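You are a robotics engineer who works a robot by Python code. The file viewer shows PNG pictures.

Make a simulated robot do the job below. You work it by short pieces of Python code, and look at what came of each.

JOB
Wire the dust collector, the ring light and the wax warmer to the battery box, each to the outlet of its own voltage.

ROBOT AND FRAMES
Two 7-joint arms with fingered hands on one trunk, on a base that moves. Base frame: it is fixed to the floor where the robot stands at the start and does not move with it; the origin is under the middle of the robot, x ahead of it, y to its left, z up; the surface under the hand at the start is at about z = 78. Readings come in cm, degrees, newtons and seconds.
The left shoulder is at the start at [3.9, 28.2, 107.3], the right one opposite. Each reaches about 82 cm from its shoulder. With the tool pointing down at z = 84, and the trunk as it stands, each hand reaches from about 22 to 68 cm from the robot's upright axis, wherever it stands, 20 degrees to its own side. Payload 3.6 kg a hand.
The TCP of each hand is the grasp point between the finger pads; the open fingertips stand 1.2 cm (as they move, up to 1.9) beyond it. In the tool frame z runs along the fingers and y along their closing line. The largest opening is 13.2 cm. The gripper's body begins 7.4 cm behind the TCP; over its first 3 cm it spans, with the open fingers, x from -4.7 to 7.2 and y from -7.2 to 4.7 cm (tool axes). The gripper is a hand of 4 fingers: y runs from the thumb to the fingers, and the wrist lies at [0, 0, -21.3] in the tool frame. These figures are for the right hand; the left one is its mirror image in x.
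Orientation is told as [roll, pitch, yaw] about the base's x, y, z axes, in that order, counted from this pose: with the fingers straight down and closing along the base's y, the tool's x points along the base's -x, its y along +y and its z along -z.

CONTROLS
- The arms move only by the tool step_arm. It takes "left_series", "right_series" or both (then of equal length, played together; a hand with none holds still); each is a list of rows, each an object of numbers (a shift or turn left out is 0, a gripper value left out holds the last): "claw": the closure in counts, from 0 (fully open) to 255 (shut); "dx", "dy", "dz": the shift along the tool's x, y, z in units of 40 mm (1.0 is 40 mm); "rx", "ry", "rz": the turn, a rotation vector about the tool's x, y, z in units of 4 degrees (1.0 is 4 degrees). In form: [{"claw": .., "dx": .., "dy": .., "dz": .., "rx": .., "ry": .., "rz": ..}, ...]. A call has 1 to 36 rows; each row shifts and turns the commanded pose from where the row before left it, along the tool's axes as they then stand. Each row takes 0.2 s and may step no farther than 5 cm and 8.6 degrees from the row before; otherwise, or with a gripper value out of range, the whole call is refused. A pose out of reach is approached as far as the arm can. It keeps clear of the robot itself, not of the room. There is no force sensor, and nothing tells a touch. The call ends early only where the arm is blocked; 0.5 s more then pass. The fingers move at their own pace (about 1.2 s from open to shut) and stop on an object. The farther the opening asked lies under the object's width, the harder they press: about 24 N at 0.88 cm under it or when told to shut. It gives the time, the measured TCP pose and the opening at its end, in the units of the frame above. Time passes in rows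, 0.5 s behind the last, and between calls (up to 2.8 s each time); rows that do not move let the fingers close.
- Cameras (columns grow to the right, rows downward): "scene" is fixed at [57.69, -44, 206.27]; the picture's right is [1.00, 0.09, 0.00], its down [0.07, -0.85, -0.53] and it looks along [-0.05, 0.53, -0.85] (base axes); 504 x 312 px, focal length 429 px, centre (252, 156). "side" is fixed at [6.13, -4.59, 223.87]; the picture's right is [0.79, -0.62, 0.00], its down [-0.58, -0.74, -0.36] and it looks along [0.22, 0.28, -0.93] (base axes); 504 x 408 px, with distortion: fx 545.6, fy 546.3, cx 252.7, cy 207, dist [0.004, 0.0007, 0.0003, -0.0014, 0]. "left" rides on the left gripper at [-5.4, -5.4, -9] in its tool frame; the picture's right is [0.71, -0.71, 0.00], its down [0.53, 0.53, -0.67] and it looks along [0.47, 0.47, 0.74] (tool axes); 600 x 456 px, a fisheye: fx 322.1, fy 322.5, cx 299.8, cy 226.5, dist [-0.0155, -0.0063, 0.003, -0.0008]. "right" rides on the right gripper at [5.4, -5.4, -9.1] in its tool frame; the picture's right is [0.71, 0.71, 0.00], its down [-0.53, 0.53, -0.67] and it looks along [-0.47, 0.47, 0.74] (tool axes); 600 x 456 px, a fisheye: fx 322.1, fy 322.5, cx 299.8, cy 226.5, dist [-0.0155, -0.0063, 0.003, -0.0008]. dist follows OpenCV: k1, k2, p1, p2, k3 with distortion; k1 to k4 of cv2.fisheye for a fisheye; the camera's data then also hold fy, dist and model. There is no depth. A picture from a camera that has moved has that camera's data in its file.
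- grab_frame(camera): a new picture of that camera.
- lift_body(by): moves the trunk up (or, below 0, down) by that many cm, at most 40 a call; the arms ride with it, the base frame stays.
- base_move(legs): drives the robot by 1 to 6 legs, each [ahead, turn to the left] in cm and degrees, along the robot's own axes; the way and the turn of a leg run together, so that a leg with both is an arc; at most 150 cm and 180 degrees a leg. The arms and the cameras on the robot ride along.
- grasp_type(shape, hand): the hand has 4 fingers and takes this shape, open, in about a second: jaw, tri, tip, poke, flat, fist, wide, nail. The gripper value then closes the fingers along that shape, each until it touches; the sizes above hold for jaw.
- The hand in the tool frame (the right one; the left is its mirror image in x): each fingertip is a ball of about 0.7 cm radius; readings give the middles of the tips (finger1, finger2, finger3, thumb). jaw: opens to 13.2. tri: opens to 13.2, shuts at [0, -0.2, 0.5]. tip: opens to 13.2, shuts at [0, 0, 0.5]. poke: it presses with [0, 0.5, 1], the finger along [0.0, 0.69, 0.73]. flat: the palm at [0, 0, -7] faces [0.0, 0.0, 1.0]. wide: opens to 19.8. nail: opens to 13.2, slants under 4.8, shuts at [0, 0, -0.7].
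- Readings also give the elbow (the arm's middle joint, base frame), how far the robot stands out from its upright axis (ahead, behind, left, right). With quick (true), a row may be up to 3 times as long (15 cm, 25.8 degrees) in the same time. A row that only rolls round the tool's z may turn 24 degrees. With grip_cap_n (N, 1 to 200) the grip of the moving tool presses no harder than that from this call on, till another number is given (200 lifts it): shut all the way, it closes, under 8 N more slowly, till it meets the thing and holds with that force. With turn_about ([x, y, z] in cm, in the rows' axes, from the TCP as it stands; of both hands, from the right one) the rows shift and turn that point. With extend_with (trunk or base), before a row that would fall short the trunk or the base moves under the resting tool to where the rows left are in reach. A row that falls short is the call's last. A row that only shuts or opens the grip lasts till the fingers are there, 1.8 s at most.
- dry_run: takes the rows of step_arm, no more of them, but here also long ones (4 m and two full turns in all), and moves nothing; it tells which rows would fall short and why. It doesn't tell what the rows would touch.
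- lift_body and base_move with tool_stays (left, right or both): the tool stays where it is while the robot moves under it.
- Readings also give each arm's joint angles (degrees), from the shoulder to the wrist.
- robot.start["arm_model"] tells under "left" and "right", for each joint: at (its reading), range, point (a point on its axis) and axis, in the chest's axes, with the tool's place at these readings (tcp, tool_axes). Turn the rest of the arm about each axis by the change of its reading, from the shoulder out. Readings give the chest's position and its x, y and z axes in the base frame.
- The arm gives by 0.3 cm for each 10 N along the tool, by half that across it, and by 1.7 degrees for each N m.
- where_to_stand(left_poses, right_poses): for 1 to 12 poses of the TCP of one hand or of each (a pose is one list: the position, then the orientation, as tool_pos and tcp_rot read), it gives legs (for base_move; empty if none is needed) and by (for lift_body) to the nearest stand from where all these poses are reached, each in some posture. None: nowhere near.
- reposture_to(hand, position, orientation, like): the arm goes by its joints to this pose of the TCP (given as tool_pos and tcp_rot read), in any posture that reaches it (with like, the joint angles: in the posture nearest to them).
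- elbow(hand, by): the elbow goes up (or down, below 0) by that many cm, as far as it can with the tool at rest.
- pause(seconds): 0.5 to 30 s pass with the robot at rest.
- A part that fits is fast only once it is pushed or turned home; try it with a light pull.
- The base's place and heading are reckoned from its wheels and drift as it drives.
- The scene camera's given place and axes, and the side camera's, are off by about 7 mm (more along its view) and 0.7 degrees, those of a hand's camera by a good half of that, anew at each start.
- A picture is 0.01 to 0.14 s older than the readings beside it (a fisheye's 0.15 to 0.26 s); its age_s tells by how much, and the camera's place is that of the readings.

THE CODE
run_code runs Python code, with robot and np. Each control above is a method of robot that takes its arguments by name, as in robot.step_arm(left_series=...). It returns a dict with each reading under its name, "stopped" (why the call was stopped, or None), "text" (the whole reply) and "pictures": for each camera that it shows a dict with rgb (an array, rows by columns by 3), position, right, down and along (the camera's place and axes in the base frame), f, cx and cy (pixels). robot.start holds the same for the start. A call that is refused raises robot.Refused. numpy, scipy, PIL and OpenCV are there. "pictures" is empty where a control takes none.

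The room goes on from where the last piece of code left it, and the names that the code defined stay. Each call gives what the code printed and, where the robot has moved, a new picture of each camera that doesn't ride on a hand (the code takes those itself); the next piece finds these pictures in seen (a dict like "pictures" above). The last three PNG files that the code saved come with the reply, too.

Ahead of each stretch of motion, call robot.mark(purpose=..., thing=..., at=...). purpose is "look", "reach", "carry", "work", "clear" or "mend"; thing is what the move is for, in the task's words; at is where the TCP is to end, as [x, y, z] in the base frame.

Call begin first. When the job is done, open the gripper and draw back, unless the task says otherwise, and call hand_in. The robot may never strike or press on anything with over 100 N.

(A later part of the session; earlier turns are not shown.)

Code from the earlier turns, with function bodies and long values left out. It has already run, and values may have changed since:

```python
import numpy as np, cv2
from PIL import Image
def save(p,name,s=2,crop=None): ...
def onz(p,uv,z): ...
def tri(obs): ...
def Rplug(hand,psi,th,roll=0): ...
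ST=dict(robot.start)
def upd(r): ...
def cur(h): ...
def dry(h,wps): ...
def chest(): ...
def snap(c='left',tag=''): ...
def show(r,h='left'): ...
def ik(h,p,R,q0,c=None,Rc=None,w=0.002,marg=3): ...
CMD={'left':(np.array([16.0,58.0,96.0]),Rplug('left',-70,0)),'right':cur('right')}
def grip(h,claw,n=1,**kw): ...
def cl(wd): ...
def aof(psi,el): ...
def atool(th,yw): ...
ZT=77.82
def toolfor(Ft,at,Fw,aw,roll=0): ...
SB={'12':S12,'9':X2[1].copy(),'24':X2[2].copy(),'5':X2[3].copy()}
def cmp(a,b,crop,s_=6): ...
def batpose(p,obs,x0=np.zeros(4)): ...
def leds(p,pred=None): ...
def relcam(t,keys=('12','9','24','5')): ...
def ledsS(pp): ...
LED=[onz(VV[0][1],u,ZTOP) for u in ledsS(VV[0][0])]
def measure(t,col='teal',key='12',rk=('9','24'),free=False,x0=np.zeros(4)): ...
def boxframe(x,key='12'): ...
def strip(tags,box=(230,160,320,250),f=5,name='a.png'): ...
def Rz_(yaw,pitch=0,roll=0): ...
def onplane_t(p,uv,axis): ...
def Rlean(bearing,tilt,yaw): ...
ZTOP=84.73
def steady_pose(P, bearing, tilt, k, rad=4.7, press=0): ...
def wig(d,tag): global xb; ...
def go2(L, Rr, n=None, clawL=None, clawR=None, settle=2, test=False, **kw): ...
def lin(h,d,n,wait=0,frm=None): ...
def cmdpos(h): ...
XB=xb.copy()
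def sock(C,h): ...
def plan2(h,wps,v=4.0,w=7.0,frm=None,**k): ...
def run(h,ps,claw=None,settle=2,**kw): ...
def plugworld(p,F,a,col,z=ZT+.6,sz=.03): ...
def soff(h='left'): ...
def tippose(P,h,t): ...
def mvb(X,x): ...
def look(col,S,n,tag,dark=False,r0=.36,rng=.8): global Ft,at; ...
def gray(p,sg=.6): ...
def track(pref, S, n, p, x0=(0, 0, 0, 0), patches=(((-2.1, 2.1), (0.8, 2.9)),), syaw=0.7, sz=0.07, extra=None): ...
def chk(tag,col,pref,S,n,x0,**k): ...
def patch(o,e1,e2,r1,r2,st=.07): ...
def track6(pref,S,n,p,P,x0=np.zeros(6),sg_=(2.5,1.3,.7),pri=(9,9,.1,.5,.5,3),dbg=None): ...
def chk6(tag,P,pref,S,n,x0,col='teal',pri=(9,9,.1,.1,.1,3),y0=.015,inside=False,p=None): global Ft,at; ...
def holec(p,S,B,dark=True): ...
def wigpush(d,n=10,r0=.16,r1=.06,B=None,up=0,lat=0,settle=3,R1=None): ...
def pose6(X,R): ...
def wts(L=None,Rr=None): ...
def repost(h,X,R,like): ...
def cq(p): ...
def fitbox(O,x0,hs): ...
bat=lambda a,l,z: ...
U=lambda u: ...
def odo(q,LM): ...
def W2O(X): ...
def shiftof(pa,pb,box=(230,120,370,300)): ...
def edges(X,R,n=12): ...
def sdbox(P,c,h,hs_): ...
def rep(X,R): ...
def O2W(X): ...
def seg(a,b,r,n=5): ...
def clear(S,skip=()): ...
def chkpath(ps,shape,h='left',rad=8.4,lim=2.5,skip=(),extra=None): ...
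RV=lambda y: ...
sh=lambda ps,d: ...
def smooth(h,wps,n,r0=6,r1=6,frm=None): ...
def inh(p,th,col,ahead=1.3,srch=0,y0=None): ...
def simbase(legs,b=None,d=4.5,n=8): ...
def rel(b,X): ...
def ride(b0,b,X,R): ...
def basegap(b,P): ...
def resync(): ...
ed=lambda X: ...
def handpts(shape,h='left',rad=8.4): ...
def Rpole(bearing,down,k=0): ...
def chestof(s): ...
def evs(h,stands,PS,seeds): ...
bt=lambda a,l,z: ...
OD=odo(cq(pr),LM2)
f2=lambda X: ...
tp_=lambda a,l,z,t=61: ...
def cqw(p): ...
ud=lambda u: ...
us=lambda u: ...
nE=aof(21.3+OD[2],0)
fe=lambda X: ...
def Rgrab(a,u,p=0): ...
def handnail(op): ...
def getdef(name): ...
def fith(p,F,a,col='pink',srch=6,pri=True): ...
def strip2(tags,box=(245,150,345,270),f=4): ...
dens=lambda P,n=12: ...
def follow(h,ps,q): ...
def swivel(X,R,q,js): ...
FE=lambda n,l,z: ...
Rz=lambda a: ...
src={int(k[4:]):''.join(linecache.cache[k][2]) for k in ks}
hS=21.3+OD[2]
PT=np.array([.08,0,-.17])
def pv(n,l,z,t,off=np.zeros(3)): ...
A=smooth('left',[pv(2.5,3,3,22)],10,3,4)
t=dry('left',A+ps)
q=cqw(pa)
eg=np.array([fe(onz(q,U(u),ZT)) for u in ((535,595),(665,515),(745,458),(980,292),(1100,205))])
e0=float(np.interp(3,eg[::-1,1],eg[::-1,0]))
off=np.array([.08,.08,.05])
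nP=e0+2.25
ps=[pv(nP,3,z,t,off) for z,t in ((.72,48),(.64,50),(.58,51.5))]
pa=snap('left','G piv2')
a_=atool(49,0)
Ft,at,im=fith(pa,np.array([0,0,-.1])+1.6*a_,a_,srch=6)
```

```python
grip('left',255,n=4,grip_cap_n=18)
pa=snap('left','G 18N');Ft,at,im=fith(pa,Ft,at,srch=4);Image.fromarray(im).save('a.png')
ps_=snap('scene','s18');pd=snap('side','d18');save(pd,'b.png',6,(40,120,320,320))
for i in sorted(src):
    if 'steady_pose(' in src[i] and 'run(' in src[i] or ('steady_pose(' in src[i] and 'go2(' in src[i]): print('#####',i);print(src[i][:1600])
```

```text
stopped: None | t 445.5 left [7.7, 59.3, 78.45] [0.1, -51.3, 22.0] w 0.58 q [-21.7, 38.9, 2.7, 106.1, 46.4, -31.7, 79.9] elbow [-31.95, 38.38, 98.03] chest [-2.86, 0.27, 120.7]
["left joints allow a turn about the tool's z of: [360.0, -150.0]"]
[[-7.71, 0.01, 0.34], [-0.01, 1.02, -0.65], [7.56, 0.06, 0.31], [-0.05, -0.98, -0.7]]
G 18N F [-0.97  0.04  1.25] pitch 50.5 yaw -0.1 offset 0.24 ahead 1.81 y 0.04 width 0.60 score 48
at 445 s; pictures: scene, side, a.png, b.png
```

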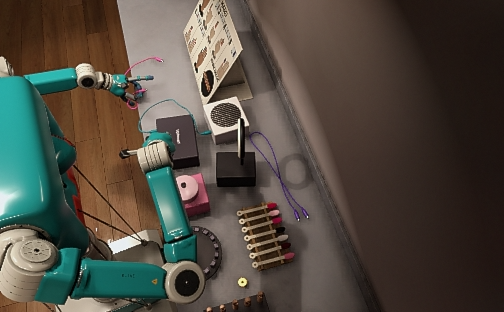

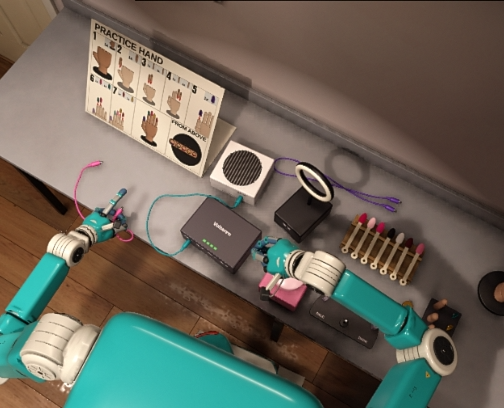

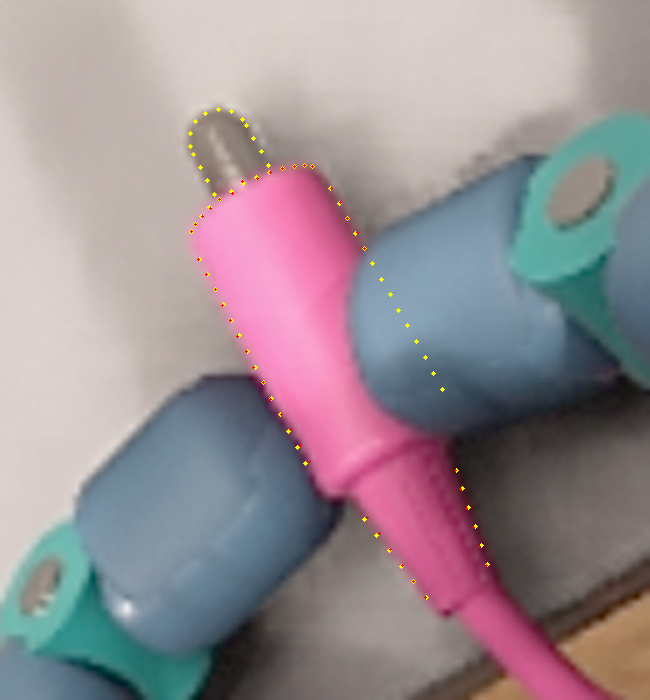

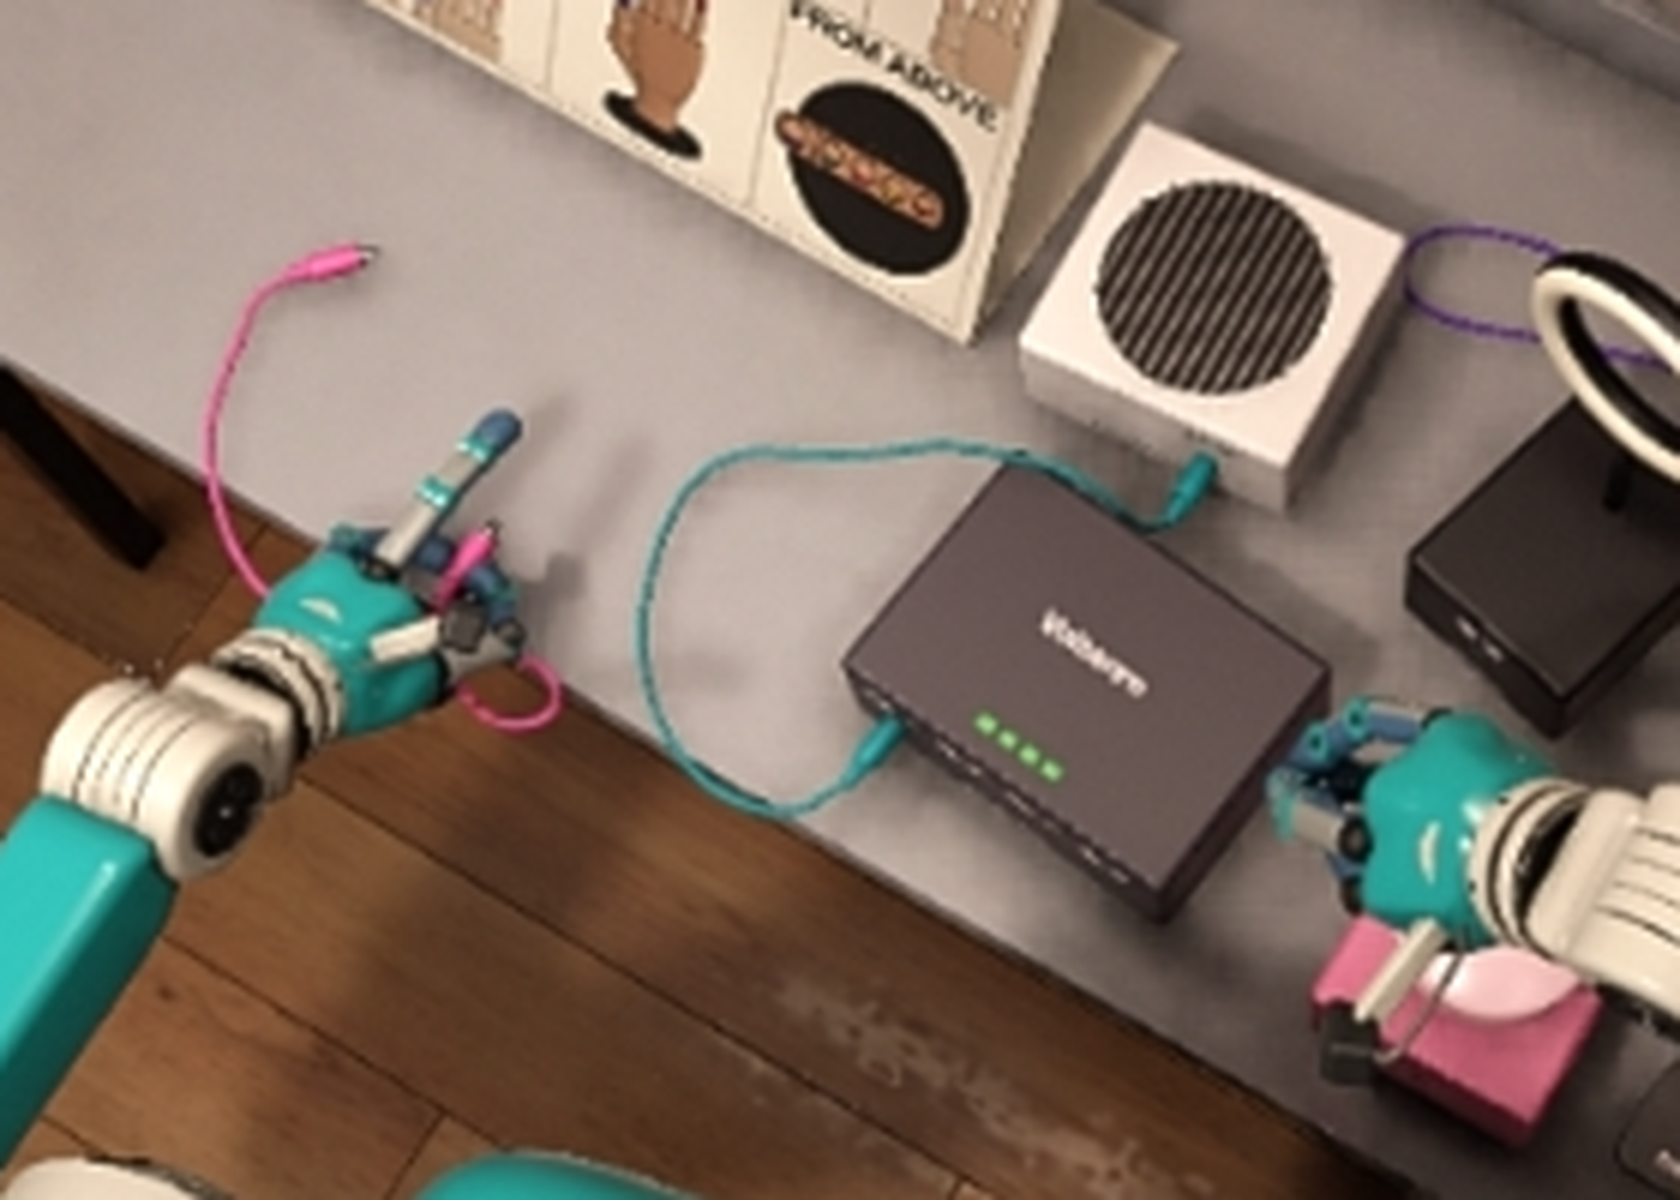

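```python
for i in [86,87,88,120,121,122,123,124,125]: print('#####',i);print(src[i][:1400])
print(getdef('boxframe')[1],getdef('bt')[1],getdef('findring')[1],LED,SB,XB)
```

```text
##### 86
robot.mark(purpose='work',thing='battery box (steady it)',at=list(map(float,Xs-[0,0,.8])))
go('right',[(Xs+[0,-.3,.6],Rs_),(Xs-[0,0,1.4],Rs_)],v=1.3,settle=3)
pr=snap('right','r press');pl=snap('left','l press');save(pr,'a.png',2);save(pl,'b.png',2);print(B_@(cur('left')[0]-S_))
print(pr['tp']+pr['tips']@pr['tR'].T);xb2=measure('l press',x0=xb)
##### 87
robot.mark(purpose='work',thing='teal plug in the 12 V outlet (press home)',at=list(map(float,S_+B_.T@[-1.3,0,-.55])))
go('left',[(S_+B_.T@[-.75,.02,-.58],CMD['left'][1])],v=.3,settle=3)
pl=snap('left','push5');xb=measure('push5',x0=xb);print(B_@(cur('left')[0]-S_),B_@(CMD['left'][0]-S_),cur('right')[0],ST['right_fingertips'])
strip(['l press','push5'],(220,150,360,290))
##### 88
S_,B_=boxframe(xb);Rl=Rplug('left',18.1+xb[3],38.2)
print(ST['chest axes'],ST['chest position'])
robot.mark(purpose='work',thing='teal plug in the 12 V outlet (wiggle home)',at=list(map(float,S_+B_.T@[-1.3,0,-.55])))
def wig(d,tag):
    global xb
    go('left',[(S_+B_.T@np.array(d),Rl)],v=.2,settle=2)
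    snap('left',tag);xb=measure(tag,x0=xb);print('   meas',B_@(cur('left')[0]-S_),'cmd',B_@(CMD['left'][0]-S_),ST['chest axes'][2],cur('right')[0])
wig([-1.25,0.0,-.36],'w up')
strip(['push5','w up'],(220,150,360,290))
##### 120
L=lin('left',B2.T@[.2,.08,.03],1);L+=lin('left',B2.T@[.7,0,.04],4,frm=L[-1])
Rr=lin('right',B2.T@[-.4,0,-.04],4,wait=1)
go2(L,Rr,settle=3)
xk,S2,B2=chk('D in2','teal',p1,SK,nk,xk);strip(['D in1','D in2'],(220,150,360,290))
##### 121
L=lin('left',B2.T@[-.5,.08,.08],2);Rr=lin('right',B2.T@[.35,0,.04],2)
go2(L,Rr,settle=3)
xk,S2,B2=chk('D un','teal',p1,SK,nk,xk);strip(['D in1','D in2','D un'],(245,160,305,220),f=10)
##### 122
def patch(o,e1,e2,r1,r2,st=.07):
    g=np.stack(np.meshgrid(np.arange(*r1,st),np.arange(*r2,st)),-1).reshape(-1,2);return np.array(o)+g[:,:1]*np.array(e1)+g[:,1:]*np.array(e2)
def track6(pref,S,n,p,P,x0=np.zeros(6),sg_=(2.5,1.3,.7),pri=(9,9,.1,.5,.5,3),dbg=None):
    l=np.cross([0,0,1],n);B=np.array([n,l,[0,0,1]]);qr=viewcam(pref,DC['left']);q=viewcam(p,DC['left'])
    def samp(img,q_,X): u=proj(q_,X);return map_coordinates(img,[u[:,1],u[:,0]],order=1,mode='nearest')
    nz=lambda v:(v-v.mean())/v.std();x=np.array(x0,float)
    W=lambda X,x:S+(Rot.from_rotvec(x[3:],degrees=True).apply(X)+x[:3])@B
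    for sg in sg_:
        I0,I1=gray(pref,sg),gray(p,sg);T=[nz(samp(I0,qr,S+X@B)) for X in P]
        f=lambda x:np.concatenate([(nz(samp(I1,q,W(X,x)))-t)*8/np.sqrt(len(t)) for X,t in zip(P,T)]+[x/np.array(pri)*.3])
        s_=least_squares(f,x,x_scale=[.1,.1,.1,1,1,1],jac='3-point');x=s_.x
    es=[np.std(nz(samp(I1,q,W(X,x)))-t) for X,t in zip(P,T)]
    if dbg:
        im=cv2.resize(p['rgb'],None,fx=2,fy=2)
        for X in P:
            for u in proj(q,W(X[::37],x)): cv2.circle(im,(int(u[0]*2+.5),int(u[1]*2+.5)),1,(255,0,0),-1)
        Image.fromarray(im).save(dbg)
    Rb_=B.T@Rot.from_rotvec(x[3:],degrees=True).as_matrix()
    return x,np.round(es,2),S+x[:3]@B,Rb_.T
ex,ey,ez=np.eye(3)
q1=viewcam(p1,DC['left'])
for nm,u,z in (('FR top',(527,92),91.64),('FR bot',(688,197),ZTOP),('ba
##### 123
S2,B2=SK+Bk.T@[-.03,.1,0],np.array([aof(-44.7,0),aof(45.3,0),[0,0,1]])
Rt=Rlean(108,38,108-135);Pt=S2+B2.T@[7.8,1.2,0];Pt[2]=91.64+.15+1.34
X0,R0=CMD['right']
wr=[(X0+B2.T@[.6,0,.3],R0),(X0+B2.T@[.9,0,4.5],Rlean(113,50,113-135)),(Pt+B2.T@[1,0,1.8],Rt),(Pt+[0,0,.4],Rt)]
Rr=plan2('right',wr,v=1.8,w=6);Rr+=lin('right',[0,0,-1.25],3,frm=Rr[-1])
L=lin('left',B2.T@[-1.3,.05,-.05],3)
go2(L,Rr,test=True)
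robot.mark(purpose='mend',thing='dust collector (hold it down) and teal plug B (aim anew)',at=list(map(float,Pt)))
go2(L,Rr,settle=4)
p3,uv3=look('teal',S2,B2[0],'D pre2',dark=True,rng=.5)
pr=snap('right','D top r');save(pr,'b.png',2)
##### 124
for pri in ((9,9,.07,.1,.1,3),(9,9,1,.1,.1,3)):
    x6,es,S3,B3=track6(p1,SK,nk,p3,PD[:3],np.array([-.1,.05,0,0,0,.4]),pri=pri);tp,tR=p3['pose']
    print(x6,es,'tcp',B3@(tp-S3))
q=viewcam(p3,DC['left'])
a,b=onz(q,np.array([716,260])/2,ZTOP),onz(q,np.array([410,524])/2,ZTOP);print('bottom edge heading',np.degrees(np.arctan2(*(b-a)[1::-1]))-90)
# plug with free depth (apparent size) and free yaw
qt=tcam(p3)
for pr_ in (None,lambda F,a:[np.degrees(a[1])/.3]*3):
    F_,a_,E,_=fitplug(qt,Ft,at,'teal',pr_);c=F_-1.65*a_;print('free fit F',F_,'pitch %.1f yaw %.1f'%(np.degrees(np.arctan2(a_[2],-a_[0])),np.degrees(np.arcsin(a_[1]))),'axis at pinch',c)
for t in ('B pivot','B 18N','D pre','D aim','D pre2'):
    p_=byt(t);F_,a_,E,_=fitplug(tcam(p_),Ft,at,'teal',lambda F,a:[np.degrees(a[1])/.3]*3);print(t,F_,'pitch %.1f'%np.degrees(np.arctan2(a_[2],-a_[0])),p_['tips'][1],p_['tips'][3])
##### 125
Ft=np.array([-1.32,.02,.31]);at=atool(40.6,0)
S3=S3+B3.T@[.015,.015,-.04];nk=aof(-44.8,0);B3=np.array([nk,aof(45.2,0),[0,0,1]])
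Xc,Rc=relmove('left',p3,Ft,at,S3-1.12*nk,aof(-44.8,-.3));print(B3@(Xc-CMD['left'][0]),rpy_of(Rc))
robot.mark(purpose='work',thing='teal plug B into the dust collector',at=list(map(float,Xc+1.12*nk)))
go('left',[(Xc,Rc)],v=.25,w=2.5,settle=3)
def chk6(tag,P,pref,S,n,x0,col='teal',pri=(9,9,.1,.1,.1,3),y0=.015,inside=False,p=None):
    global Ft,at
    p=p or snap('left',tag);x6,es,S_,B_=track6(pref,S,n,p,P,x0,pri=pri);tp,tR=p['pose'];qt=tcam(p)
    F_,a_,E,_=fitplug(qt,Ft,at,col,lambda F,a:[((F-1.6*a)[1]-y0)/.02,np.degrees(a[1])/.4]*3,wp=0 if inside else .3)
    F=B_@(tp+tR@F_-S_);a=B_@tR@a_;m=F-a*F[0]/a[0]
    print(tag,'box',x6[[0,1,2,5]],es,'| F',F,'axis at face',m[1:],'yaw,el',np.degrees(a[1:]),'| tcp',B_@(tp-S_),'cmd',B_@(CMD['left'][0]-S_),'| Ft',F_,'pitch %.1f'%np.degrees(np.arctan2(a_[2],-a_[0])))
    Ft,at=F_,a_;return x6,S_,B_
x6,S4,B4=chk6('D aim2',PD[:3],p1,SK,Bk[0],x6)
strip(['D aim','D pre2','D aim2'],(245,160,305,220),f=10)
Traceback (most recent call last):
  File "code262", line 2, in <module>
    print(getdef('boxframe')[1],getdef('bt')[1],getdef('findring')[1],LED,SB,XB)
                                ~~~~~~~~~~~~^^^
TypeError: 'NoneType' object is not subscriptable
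at 445 s; pictures: none, as the robot has not moved
```

```python
S5w,B5w=boxframe(XB,'5');S5=W2O(S5w);h5=15.4+OD[2];n5=aof(h5,0);l5=aof(h5+90,0);B5=np.array([n5,l5,[0,0,1]]);print(S5,fe(S5))
XI,RI=toolfor(Ft,at,S5,n5);XP,_=toolfor(Ft,at,S5-3*n5,n5)
def hn(spare=7.6):
    H=handnail(.6).copy();m=(np.abs(H[:,1])<.01)&(np.abs(H[:,0])>3.5)&(H[:,2]>-7.4)&(H[:,3]<.95);w=np.interp(H[m,2],[-7.3,-.7],[0,1]);H[m,0]-=np.sign(H[m,0])*(9.3-spare)*w;H[m,2]+=(9.3-spare)*.62*w;return H
HL=hn();WS=lambda H,X,R:np.c_[X+H[:,:3]@R.T,H[:,3]]
print('left at insertion',{k:round(v,2) for k,v in clear(WS(HL,XI,RI)).items() if v<6})
def gap(A,B): return float((np.linalg.norm(A[:,None,:3]-B[None,:,:3],axis=2)-A[:,None,3]-B[None,:,3]).min())
qL=np.array(ST['left_joint angles']);qR=np.array(ST['right_joint angles']);HR=handpts('jaw','right',.6);print(len(HL),len(HR),HR[:,2].min())
for o in follow('left',[(FE(6,-10,15),RI),(FE(8,-25,20),RI),(XP,RI),(XI,RI)],qL): print(o)
print(dry('left',[(FE(6,-10,15),RI),(FE(8,-25,20),RI),(XP,RI),(XI,RI)])[:200])
for a,l in ((8.5,2.5),(9.5,4.5)):
  for br,tl in ((108,40),(125,40),(108,25),(140,35)):
    for k in (0,1,3):
        P=S5+a*n5+l*l5;P[2]=ZTOP;X,R=steady_pose(P,br,tl,k,rad=.6);W=WS(HR,X,R);cl_=clear(W,('bat',));q_,e_,P_=ik('right',X,R,qR+[0,0,0,0,0,0,(0,-90,0,90)[k]])
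        print(a,l,br,tl,k,'hands %.1f'%gap(W,WS(HL,XI,RI)),min(cl_,key=cl_.get),round(min(cl_.values()),1),q_.round(0).astype(int).tolist(),round(e_,1))
```

```text
[21.74 28.49 81.3 ] [  3.8 -30.9   3.5]
left at insertion {'bat': 1.43, 'table': 1.24}
58 60 -21.3
([-10, 35, 0, 136, 30, -67, 101], 0.0, [-26.0, 40.0, 95.0])
([-1, -20, -9, 141, -9, -91, 71], 0.61, [-8.0, 17.0, 92.0])
([-37, -9, -26, 128, -10, -46, 78], 0.0, [-25.0, 11.0, 95.0])
([-31, -12, -24, 124, -11, -49, 78], 0.0, [-22.0, 12.0, 93.0])
every row is in reach
left fingertips at the last pose, as now bent (base frame): [[24.9, 29.5, 87.0], [19.2, 28.9, 81.7], [15.6, 26.8, 75.2], [19.8, 26.9, 81.7]]
8.5 2.5 108 40 0 hands 1.6 pot 3.0 [53, 8, -60, 76, 58, -54, 31] 0.0
8.5 2.5 108 40 1 hands 1.6 pot 0.5 [53, 8, -60, 76, 58, -54, -59] 0.0
8.5 2.5 108 40 3 hands 1.6 pot 3.0 [53, 8, -60, 77, 58, -54, 121] 0.0
8.5 2.5 125 40 0 hands 2.8 pot 3.5 [55, 5, -54, 65, 73, -61, 2] 0.0
8.5 2.5 125 40 1 hands 2.8 wax 2.1 [55, 5, -54, 65, 73, -61, -88] 0.0
8.5 2.5 125 40 3 hands 2.8 pot 3.5 [55, 5, -54, 65, 72, -61, 92] 0.0
8.5 2.5 108 25 0 hands 1.6 pot 5.4 [62, 2, -62, 68, 59, -67, 35] 0.0
8.5 2.5 108 25 1 hands 1.6 pot 1.6 [62, 2, -62, 68, 59, -67, -55] 0.0
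8.5 2.5 108 25 3 hands 1.6 pot 5.4 [62, 2, -62, 68, 59, -67, 125] 0.0
8.5 2.5 140 35 0 hands 2.9 pot 3.7 [61, -2, -50, 51, 77, -71, -18] 0.0
8.5 2.5 140 35 1 hands 2.9 wax 4.0 [61, -2, -50, 51, 77, -71, -108] 0.0
8.5 2.5 140 35 3 hands 2.9 ring 5.4 [61, -2, -50, 51, 77, -71, 72] 0.0
9.5 4.5 108 40 0 hands 1.9 pot 4.7 [55, 4, -59, 69, 60, -53, 28] 0.0
9.5 4.5 108 40 1 hands 1.9 pot 2.7 [55, 4, -59, 69, 60, -53, -62] 0.0
9.5 4.5 108 40 3 hands 1.9 pot 4.7 [55, 4, -59, 69, 60, -53, 118] 0.0
9.5 4.5 125 40 0 hands 3.4 pot 4.9 [57, 0, -52, 56, 73, -61, -3] 0.0
9.5 4.5 125 40 1 hands 3.4 wax 3.1 [57, 0, -52, 56, 73, -61, -93] 0.0
9.5 4.5 125 40 3 hands 3.4 pot 4.9 [57, 0, -52, 56, 73, -61, 87] 0.0
9.5 4.5 108 25 0 hands 2.2 table 6.9 [64, -2, -60, 59, 60, -66, 31] 0.0
9.5 4.5 108 25 1 hands 2.2 pot 3.7 [64, -2, -60, 59, 60, -66, -59] 0.0
9.5 4.5 108 25 3 hands 2.2 table 6.9 [64, -2, -60, 59, 60, -66, 121] 0.0
9.5 4.5 140 35 0 hands 4.5 ring 4.7 [65, -8, -47, 37, 77, -71, -25] 0.0
9.5 4.5 140 35 1 hands 4.5 ringbox 3.7 [65, -8, -47, 37, 77, -71, -114] 0.0
9.5 4.5 140 35 3 hands 4.5 ring 4.7 [65, -8, -47, 37, 77, -71, 66] 0.0
at 445 s; pictures: scene, side
```

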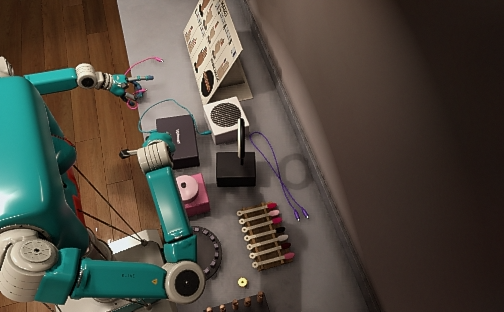

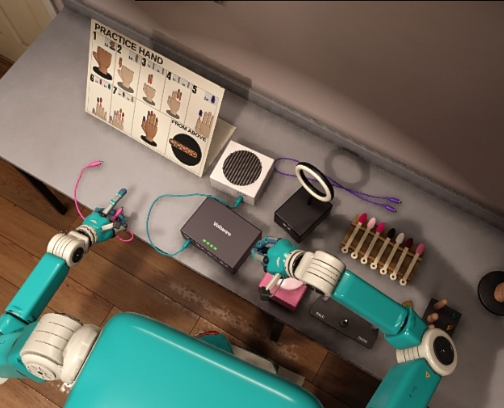

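```python
print(ST['trunk'] if 'trunk' in ST else [k for k in ST if 'trunk' in k],[ (k,ST[k]) for k in ST if 'trunk' in k]);print(robot.start['text'][:900])
for dz in (0,6):
  c0,Rc0=chest()
  for P_,hd,tl in (((13,-8,30),10,55),((15,-15,40),0,55),((15,-22,40),-10,55),((15,-22,40),-30,55),((13,-24,33),-10,55),((8,-28,22),10,52),((3,-30,12),16,50)):
    mg,Q,P=evs('left',[(-2.96,-.29,29,120.7+dz)],[(FE(*P_),Rplug('left',hd,tl))],[qL,[0,50,-20,120,40,-70,80]]);print(dz,P_,hd,mg.round(0),Q[0,0].round(0))
```

```text
['trunk travel left (down, up)'] [('trunk travel left (down, up)', [-48.4, 19.2])]
clock: 0.0
left_tool_pos: [29.08, 41.97, 113.69]
left_tcp_rot: [0.0, -0.1, -0.1]
left_grip_width: 13.19
left_shape: jaw
left_fingertips: [[-7.37, -0.04, 0.52], [0.08, 7.31, 0.5], [7.29, -0.01, 0.55], [0.04, -7.35, 0.52]]
left_joint angles: [16.6, 120.0, 20.5, 108.5, -48.8, 108.2, -57.3]
left_elbow: [5.32, 54.68, 124.21]
right_tool_pos: [28.69, 4.0, 112.47]
right_tcp_rot: [0.0, 0.0, 0.0]
right_grip_width: 13.18
right_shape: jaw
right_fingertips: [[7.25, -0.01, 0.52], [-0.02, 7.25, 0.49], [-7.15, -0.02, 0.55], [-0.03, -7.29, 0.47]]
right_joint angles: [117.6, 21.5, -51.9, 92.0, 116.2, -108.4, 14.9]
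right_elbow: [33.14, -22.55, 123.78]
trunk travel left (down, up): [-35.0, 32.6]
robot x, y, heading: [-0.3, 0.21, 0.1]
stands out: [40.0, 25.0, 62.3, 34.3]
chest position: [1.39, 0.05, 107.27]
chest axes: [[0.998, 0.0, -0.0632], [0.0, 1.0, -0.0001], [0.0632, 0.0001, 0.998]]
0 (13, -8, 30) 10 [[14.]] [ 11.  67.   1. 130.  57. -62. 115.]
0 (15, -15, 40) 0 [[16.]] [ 39.  74. -12. 128.  73. -66. 118.]
0 (15, -22, 40) -10 [[16.]] [ 48.  68. -20. 128.  73. -66. 117.]
0 (15, -22, 40) -30 [[27.]] [ 47.  67. -19. 117.  97. -63.  83.]
0 (13, -24, 33) -10 [[9.]] [ 36.  59. -19. 135.  59. -68. 118.]
0 (8, -28, 22) 10 [[-1.]] [ 16.  26. -30. 144.  10. -94. 122.]
0 (3, -30, 12) 16 [[4.]] [ -9.  15. -38. 140. -15. -78. 115.]
6 (13, -8, 30) 10 [[17.]] [  6.  57.  -1. 127.  49. -60. 108.]
6 (15, -15, 40) 0 [[15.]] [ 29.  67. -10. 129.  63. -65. 115.]
6 (15, -22, 40) -10 [[15.]] [ 38.  61. -19. 129.  64. -65. 113.]
6 (15, -22, 40) -30 [[27.]] [ 38.  63. -19. 117.  91. -61.  80.]
6 (13, -24, 33) -10 [[11.]] [ 26.  52. -20. 133.  51. -66. 110.]
6 (8, -28, 22) 10 [[6.]] [  5.  23. -30. 138.   4. -80. 115.]
6 (3, -30, 12) 16 [[14.]] [-11.  18. -39. 130. -17. -65. 119.]
at 445 s; pictures: none, as the robot has not moved
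```

```python
X0,R0=CMD['left'];R1=Rplug('left',8,54)
A=smooth('left',[(X0+[0,0,3]-.4*nE,R0),(FE(2.5,2,10),R0),(FE(8,-3,16),Rplug('left',14,53)),(FE(13,-10,18.5),R1)],18,3,3)
chkpath(A,'nail',lim=5);t=dry('left',A);print(t[:100]);assert 'every' in t
robot.mark(purpose='carry',thing='pink lead to the 5 V outlet',at=[float(v) for v in XP])
run('left',A,settle=0)
r=upd(robot.lift_body(by=18));show(r);show(r,'right');resync()
pa=snap('left','G high');ps_=snap('scene','s19');pd=snap('side','d19');save(pa,'c.png',2);save(ps_,'a.png',5,(50,0,270,200));save(pd,'b.png',5,(30,110,290,330))
```

```text
clear {'table': (0.54, 0)}
every row is in reach
left fingertips at the last pose, as now bent (base frame): [[26.9, 52.0, 102.
stopped: None | t 449.5 left [22.39, 51.44, 96.28] [-0.2, -53.4, 8.2] w 0.56 q [3.4, 44.6, -2.7, 125.5, 42.9, -62.0, 99.0] elbow [-21.9, 46.92, 98.35] chest [-2.83, 0.32, 120.64]
["left joints allow a turn about the tool's z of: [360.0, -120.0]"]
  lag [ 0.    0.11 -0.04] [-0.2   0.58  0.04] tips [[-7.57, 0.01, 0.39], [0.02, 0.96, -0.61], [7.54, 0.03, 0.38], [-0.05, -0.98, -0.7]]
stopped: None | t 452.3 left [22.4, 51.4, 114.17] [-0.2, -53.6, 8.4] w 0.56 q [3.3, 34.4, 2.9, 124.9, 41.7, -69.2, 90.1] elbow [-19.54, 43.56, 113.68] chest [-2.99, 0.17, 138.69]
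stopped: None | t 452.3 right [28.06, 21.09, 122.33] [34.7, 30.2, -19.3] w 0.0 q [54.1, 29.5, -45.8, 121.0, 64.2, -73.1, 54.2] elbow [41.13, -17.94, 125.26] chest [-2.99, 0.17, 138.69]
at 454 s; pictures: scene, side, c.png, a.png, b.png
```

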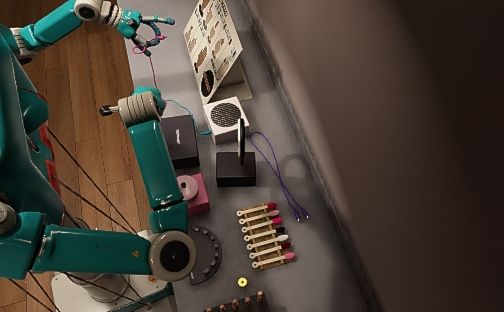

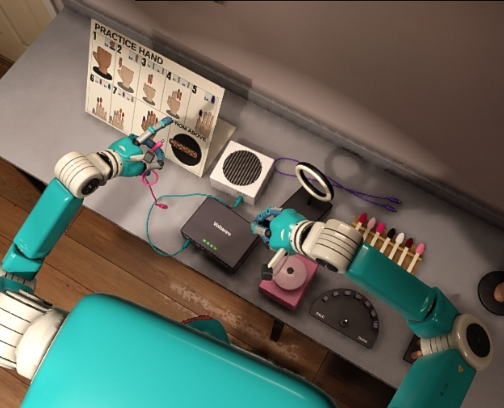

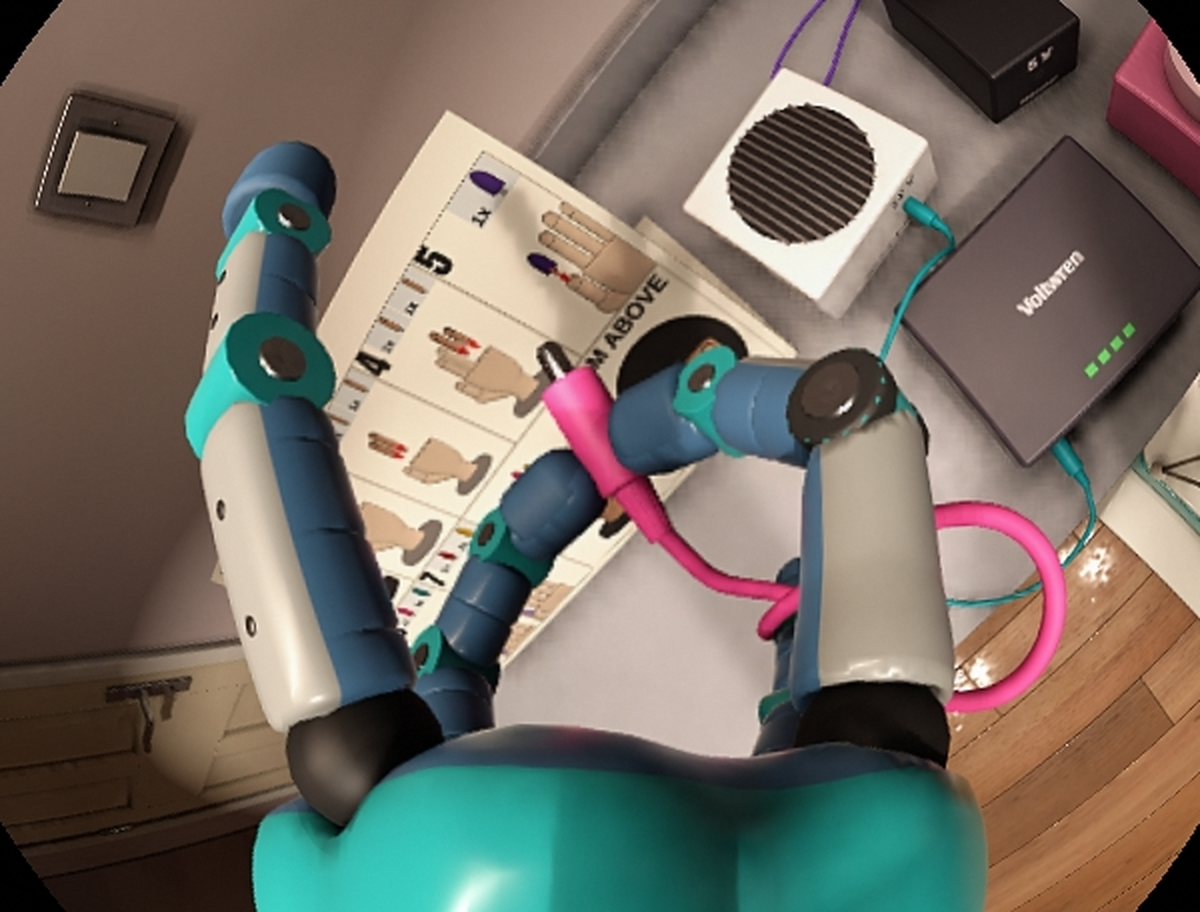

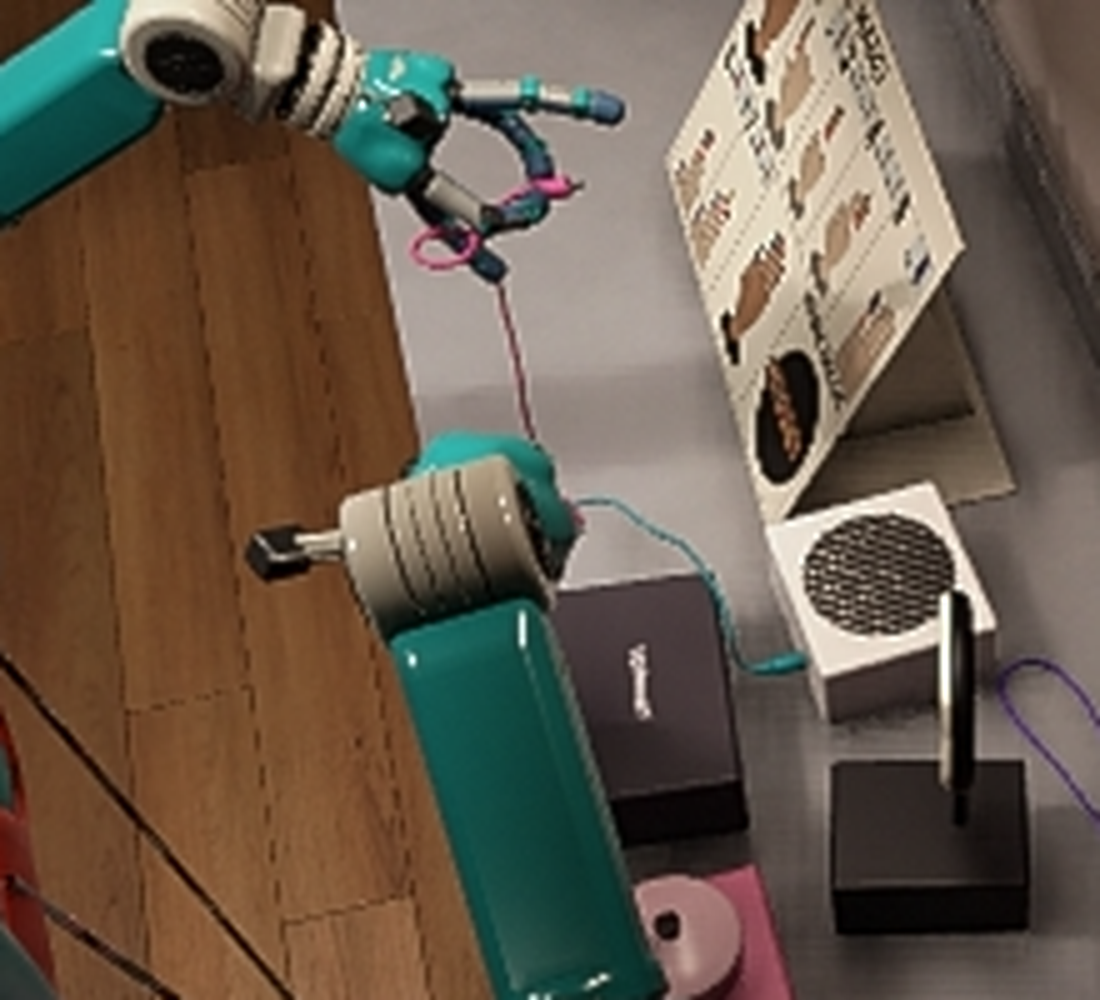

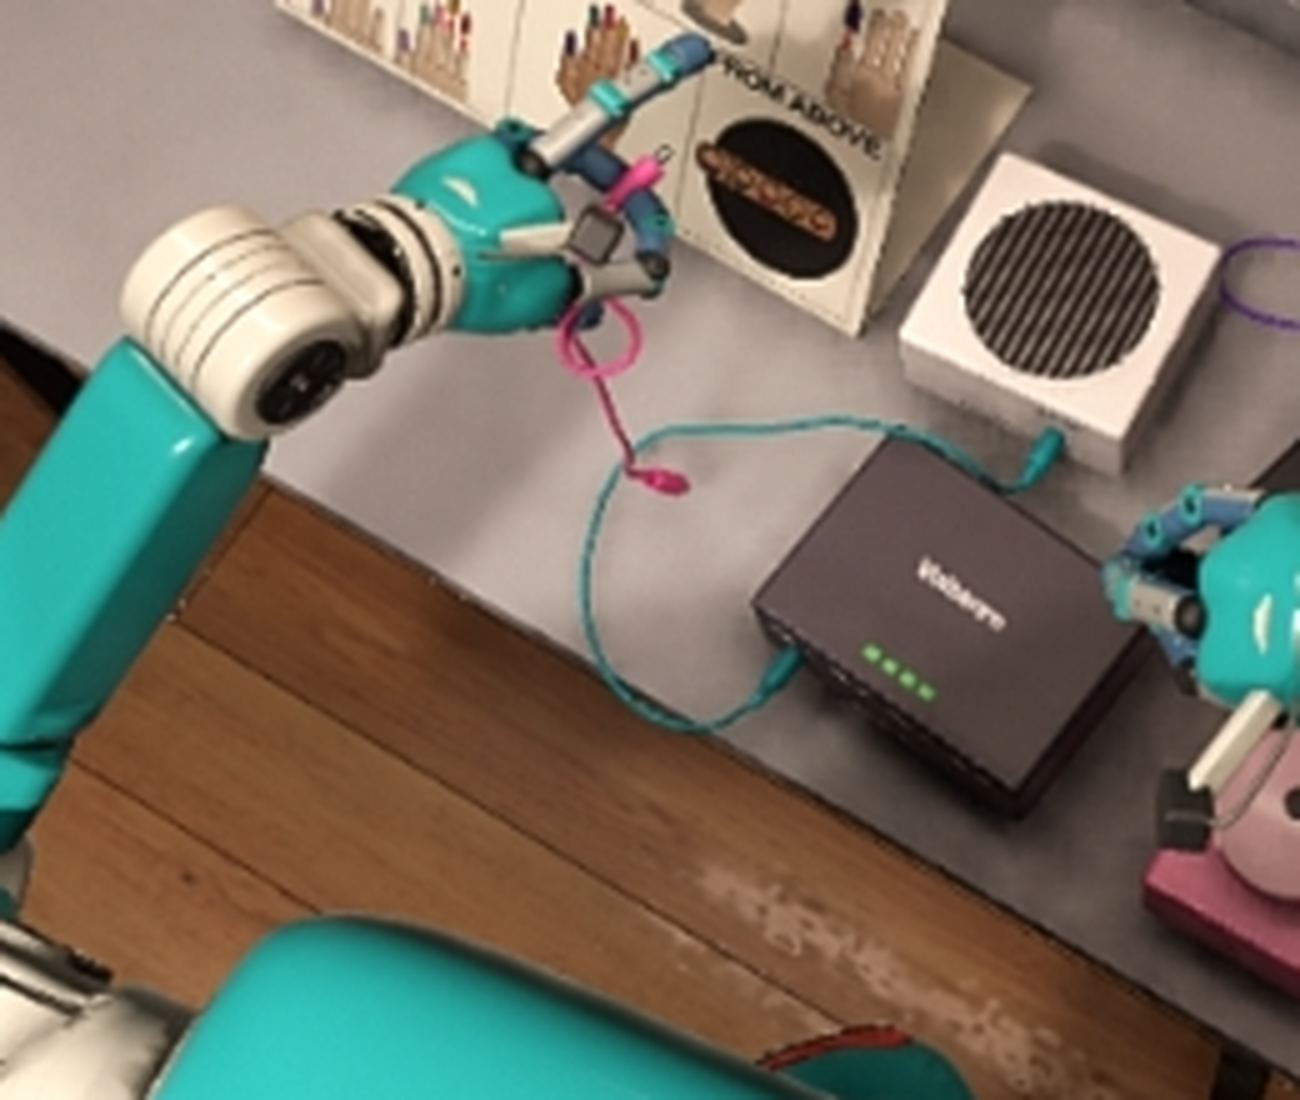

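```python
qd=cqw(pd);qs=cqw(ps_);D=lambda u:np.array(u)/5+[30,110]-.4;S_=lambda u:np.array(u)/5+[50,0]-.4
cs=dens(np.array([S_((500,285)),S_((535,445)),S_((545,495))]),30)
for u in ((578,335),(605,395),(632,468)):
    b=min(((np.abs(e).max(),X) for w in cs for X,e in [tri([(qd,D(u)),(qs,w)])]),key=lambda b:b[0]);print(fe(b[1]),b[0])
X,e=tri([(qd,D((685,487))),(qs,S_((578,520)))]);print('plug end',fe(X),e,'hand',fe(cur('left')[0]))
Ft,at,im=fith(pa,Ft,at,srch=4)
```

```text
[ 8.8 -7.  25.1] 0.1
[ 8.6 -7.3 18.7] 0.1
[ 8.3 -7.2  8.8] 0.0
plug end [ 9.9 -8.8  4.6] [[0.0, -0.4], [-0.2, 0.3]] hand [13.  -9.9 36.4]
G high F [-1.14 -0.    1.07] pitch 42.9 yaw -0.2 offset 0.23 ahead 1.77 y 0.00 width 0.54 score 47
at 454 s; pictures: none, as the robot has not moved
```

```python
X0,R0=CMD['left'];R1=Rplug('left',5,54);R2=Rplug('left',h5,48)
A=smooth('left',[(FE(14,-15,40.5),R1),(FE(15.5,-24,41),R1),(FE(14.5,-25.5,37.5),R1),(FE(9,-27,32.5),Rplug('left',10,52)),(FE(1.5,-29.5,24),R2)],24,4,4)
XRr,RRr=CMD['right'];print(min(gap(WS(HL,X,R),WS(HR,XRr,RRr)) for X,R in A));t=dry('left',A);print(t[:200]);assert 'every' in t
run('left',A,settle=0)
r=upd(robot.lift_body(by=-12));show(r);show(r,'right');resync()
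pa=snap('left','G mid');ps_=snap('scene','s20');pd=snap('side','d20');save(pa,'c.png',2);save(ps_,'a.png',6,(90,60,270,220));save(pd,'b.png',7,(130,170,300,320));Ft,at,im=fith(pa,Ft,at,srch=4)
```

```text
6.364970495184455
every row is in reach
left fingertips at the last pose, as now bent (base frame): [[24.0, 30.4, 107.2], [18.2, 29.8, 102.3], [14.4, 27.6, 96.1], [18.7, 27.8, 102.4]]
stopped: None | t 459.5 left [19.02, 28.85, 101.72] [0.4, -48.2, 15.4] w 0.56 q [-15.4, 15.9, -37.8, 132.0, -15.6, -65.9, 114.4] elbow [-24.12, 28.51, 109.1] chest [-3.04, 0.14, 138.67]
["left joints allow a turn about the tool's z of: [360.0, -60.0]"]
  lag [-0.01 -0.09 -0.1 ] [ 0.31 -0.12 -0.41] tips [[-7.48, 0.03, 0.4], [0.02, 0.96, -0.61], [7.54, 0.03, 0.38], [-0.05, -0.98, -0.7]]
stopped: None | t 461.5 left [18.89, 28.97, 89.91] [0.4, -48.2, 15.4] w 0.56 q [-15.3, 16.3, -37.7, 132.4, -15.5, -66.0, 114.6] elbow [-24.18, 28.8, 96.97] chest [-3.0, 0.15, 126.65]
stopped: None | t 461.5 right [28.11, 21.07, 110.62] [34.8, 30.2, -19.3] w 0.0 q [54.3, 29.4, -45.4, 121.2, 64.1, -73.6, 54.4] elbow [41.3, -17.71, 113.13] chest [-3.0, 0.15, 126.65]
G mid F [-1.22  0.    0.97] pitch 37.0 yaw -0.2 offset 0.28 ahead 1.74 y 0.01 width 0.54 score 49
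at 462 s; pictures: scene, side, c.png, a.png, b.png
```

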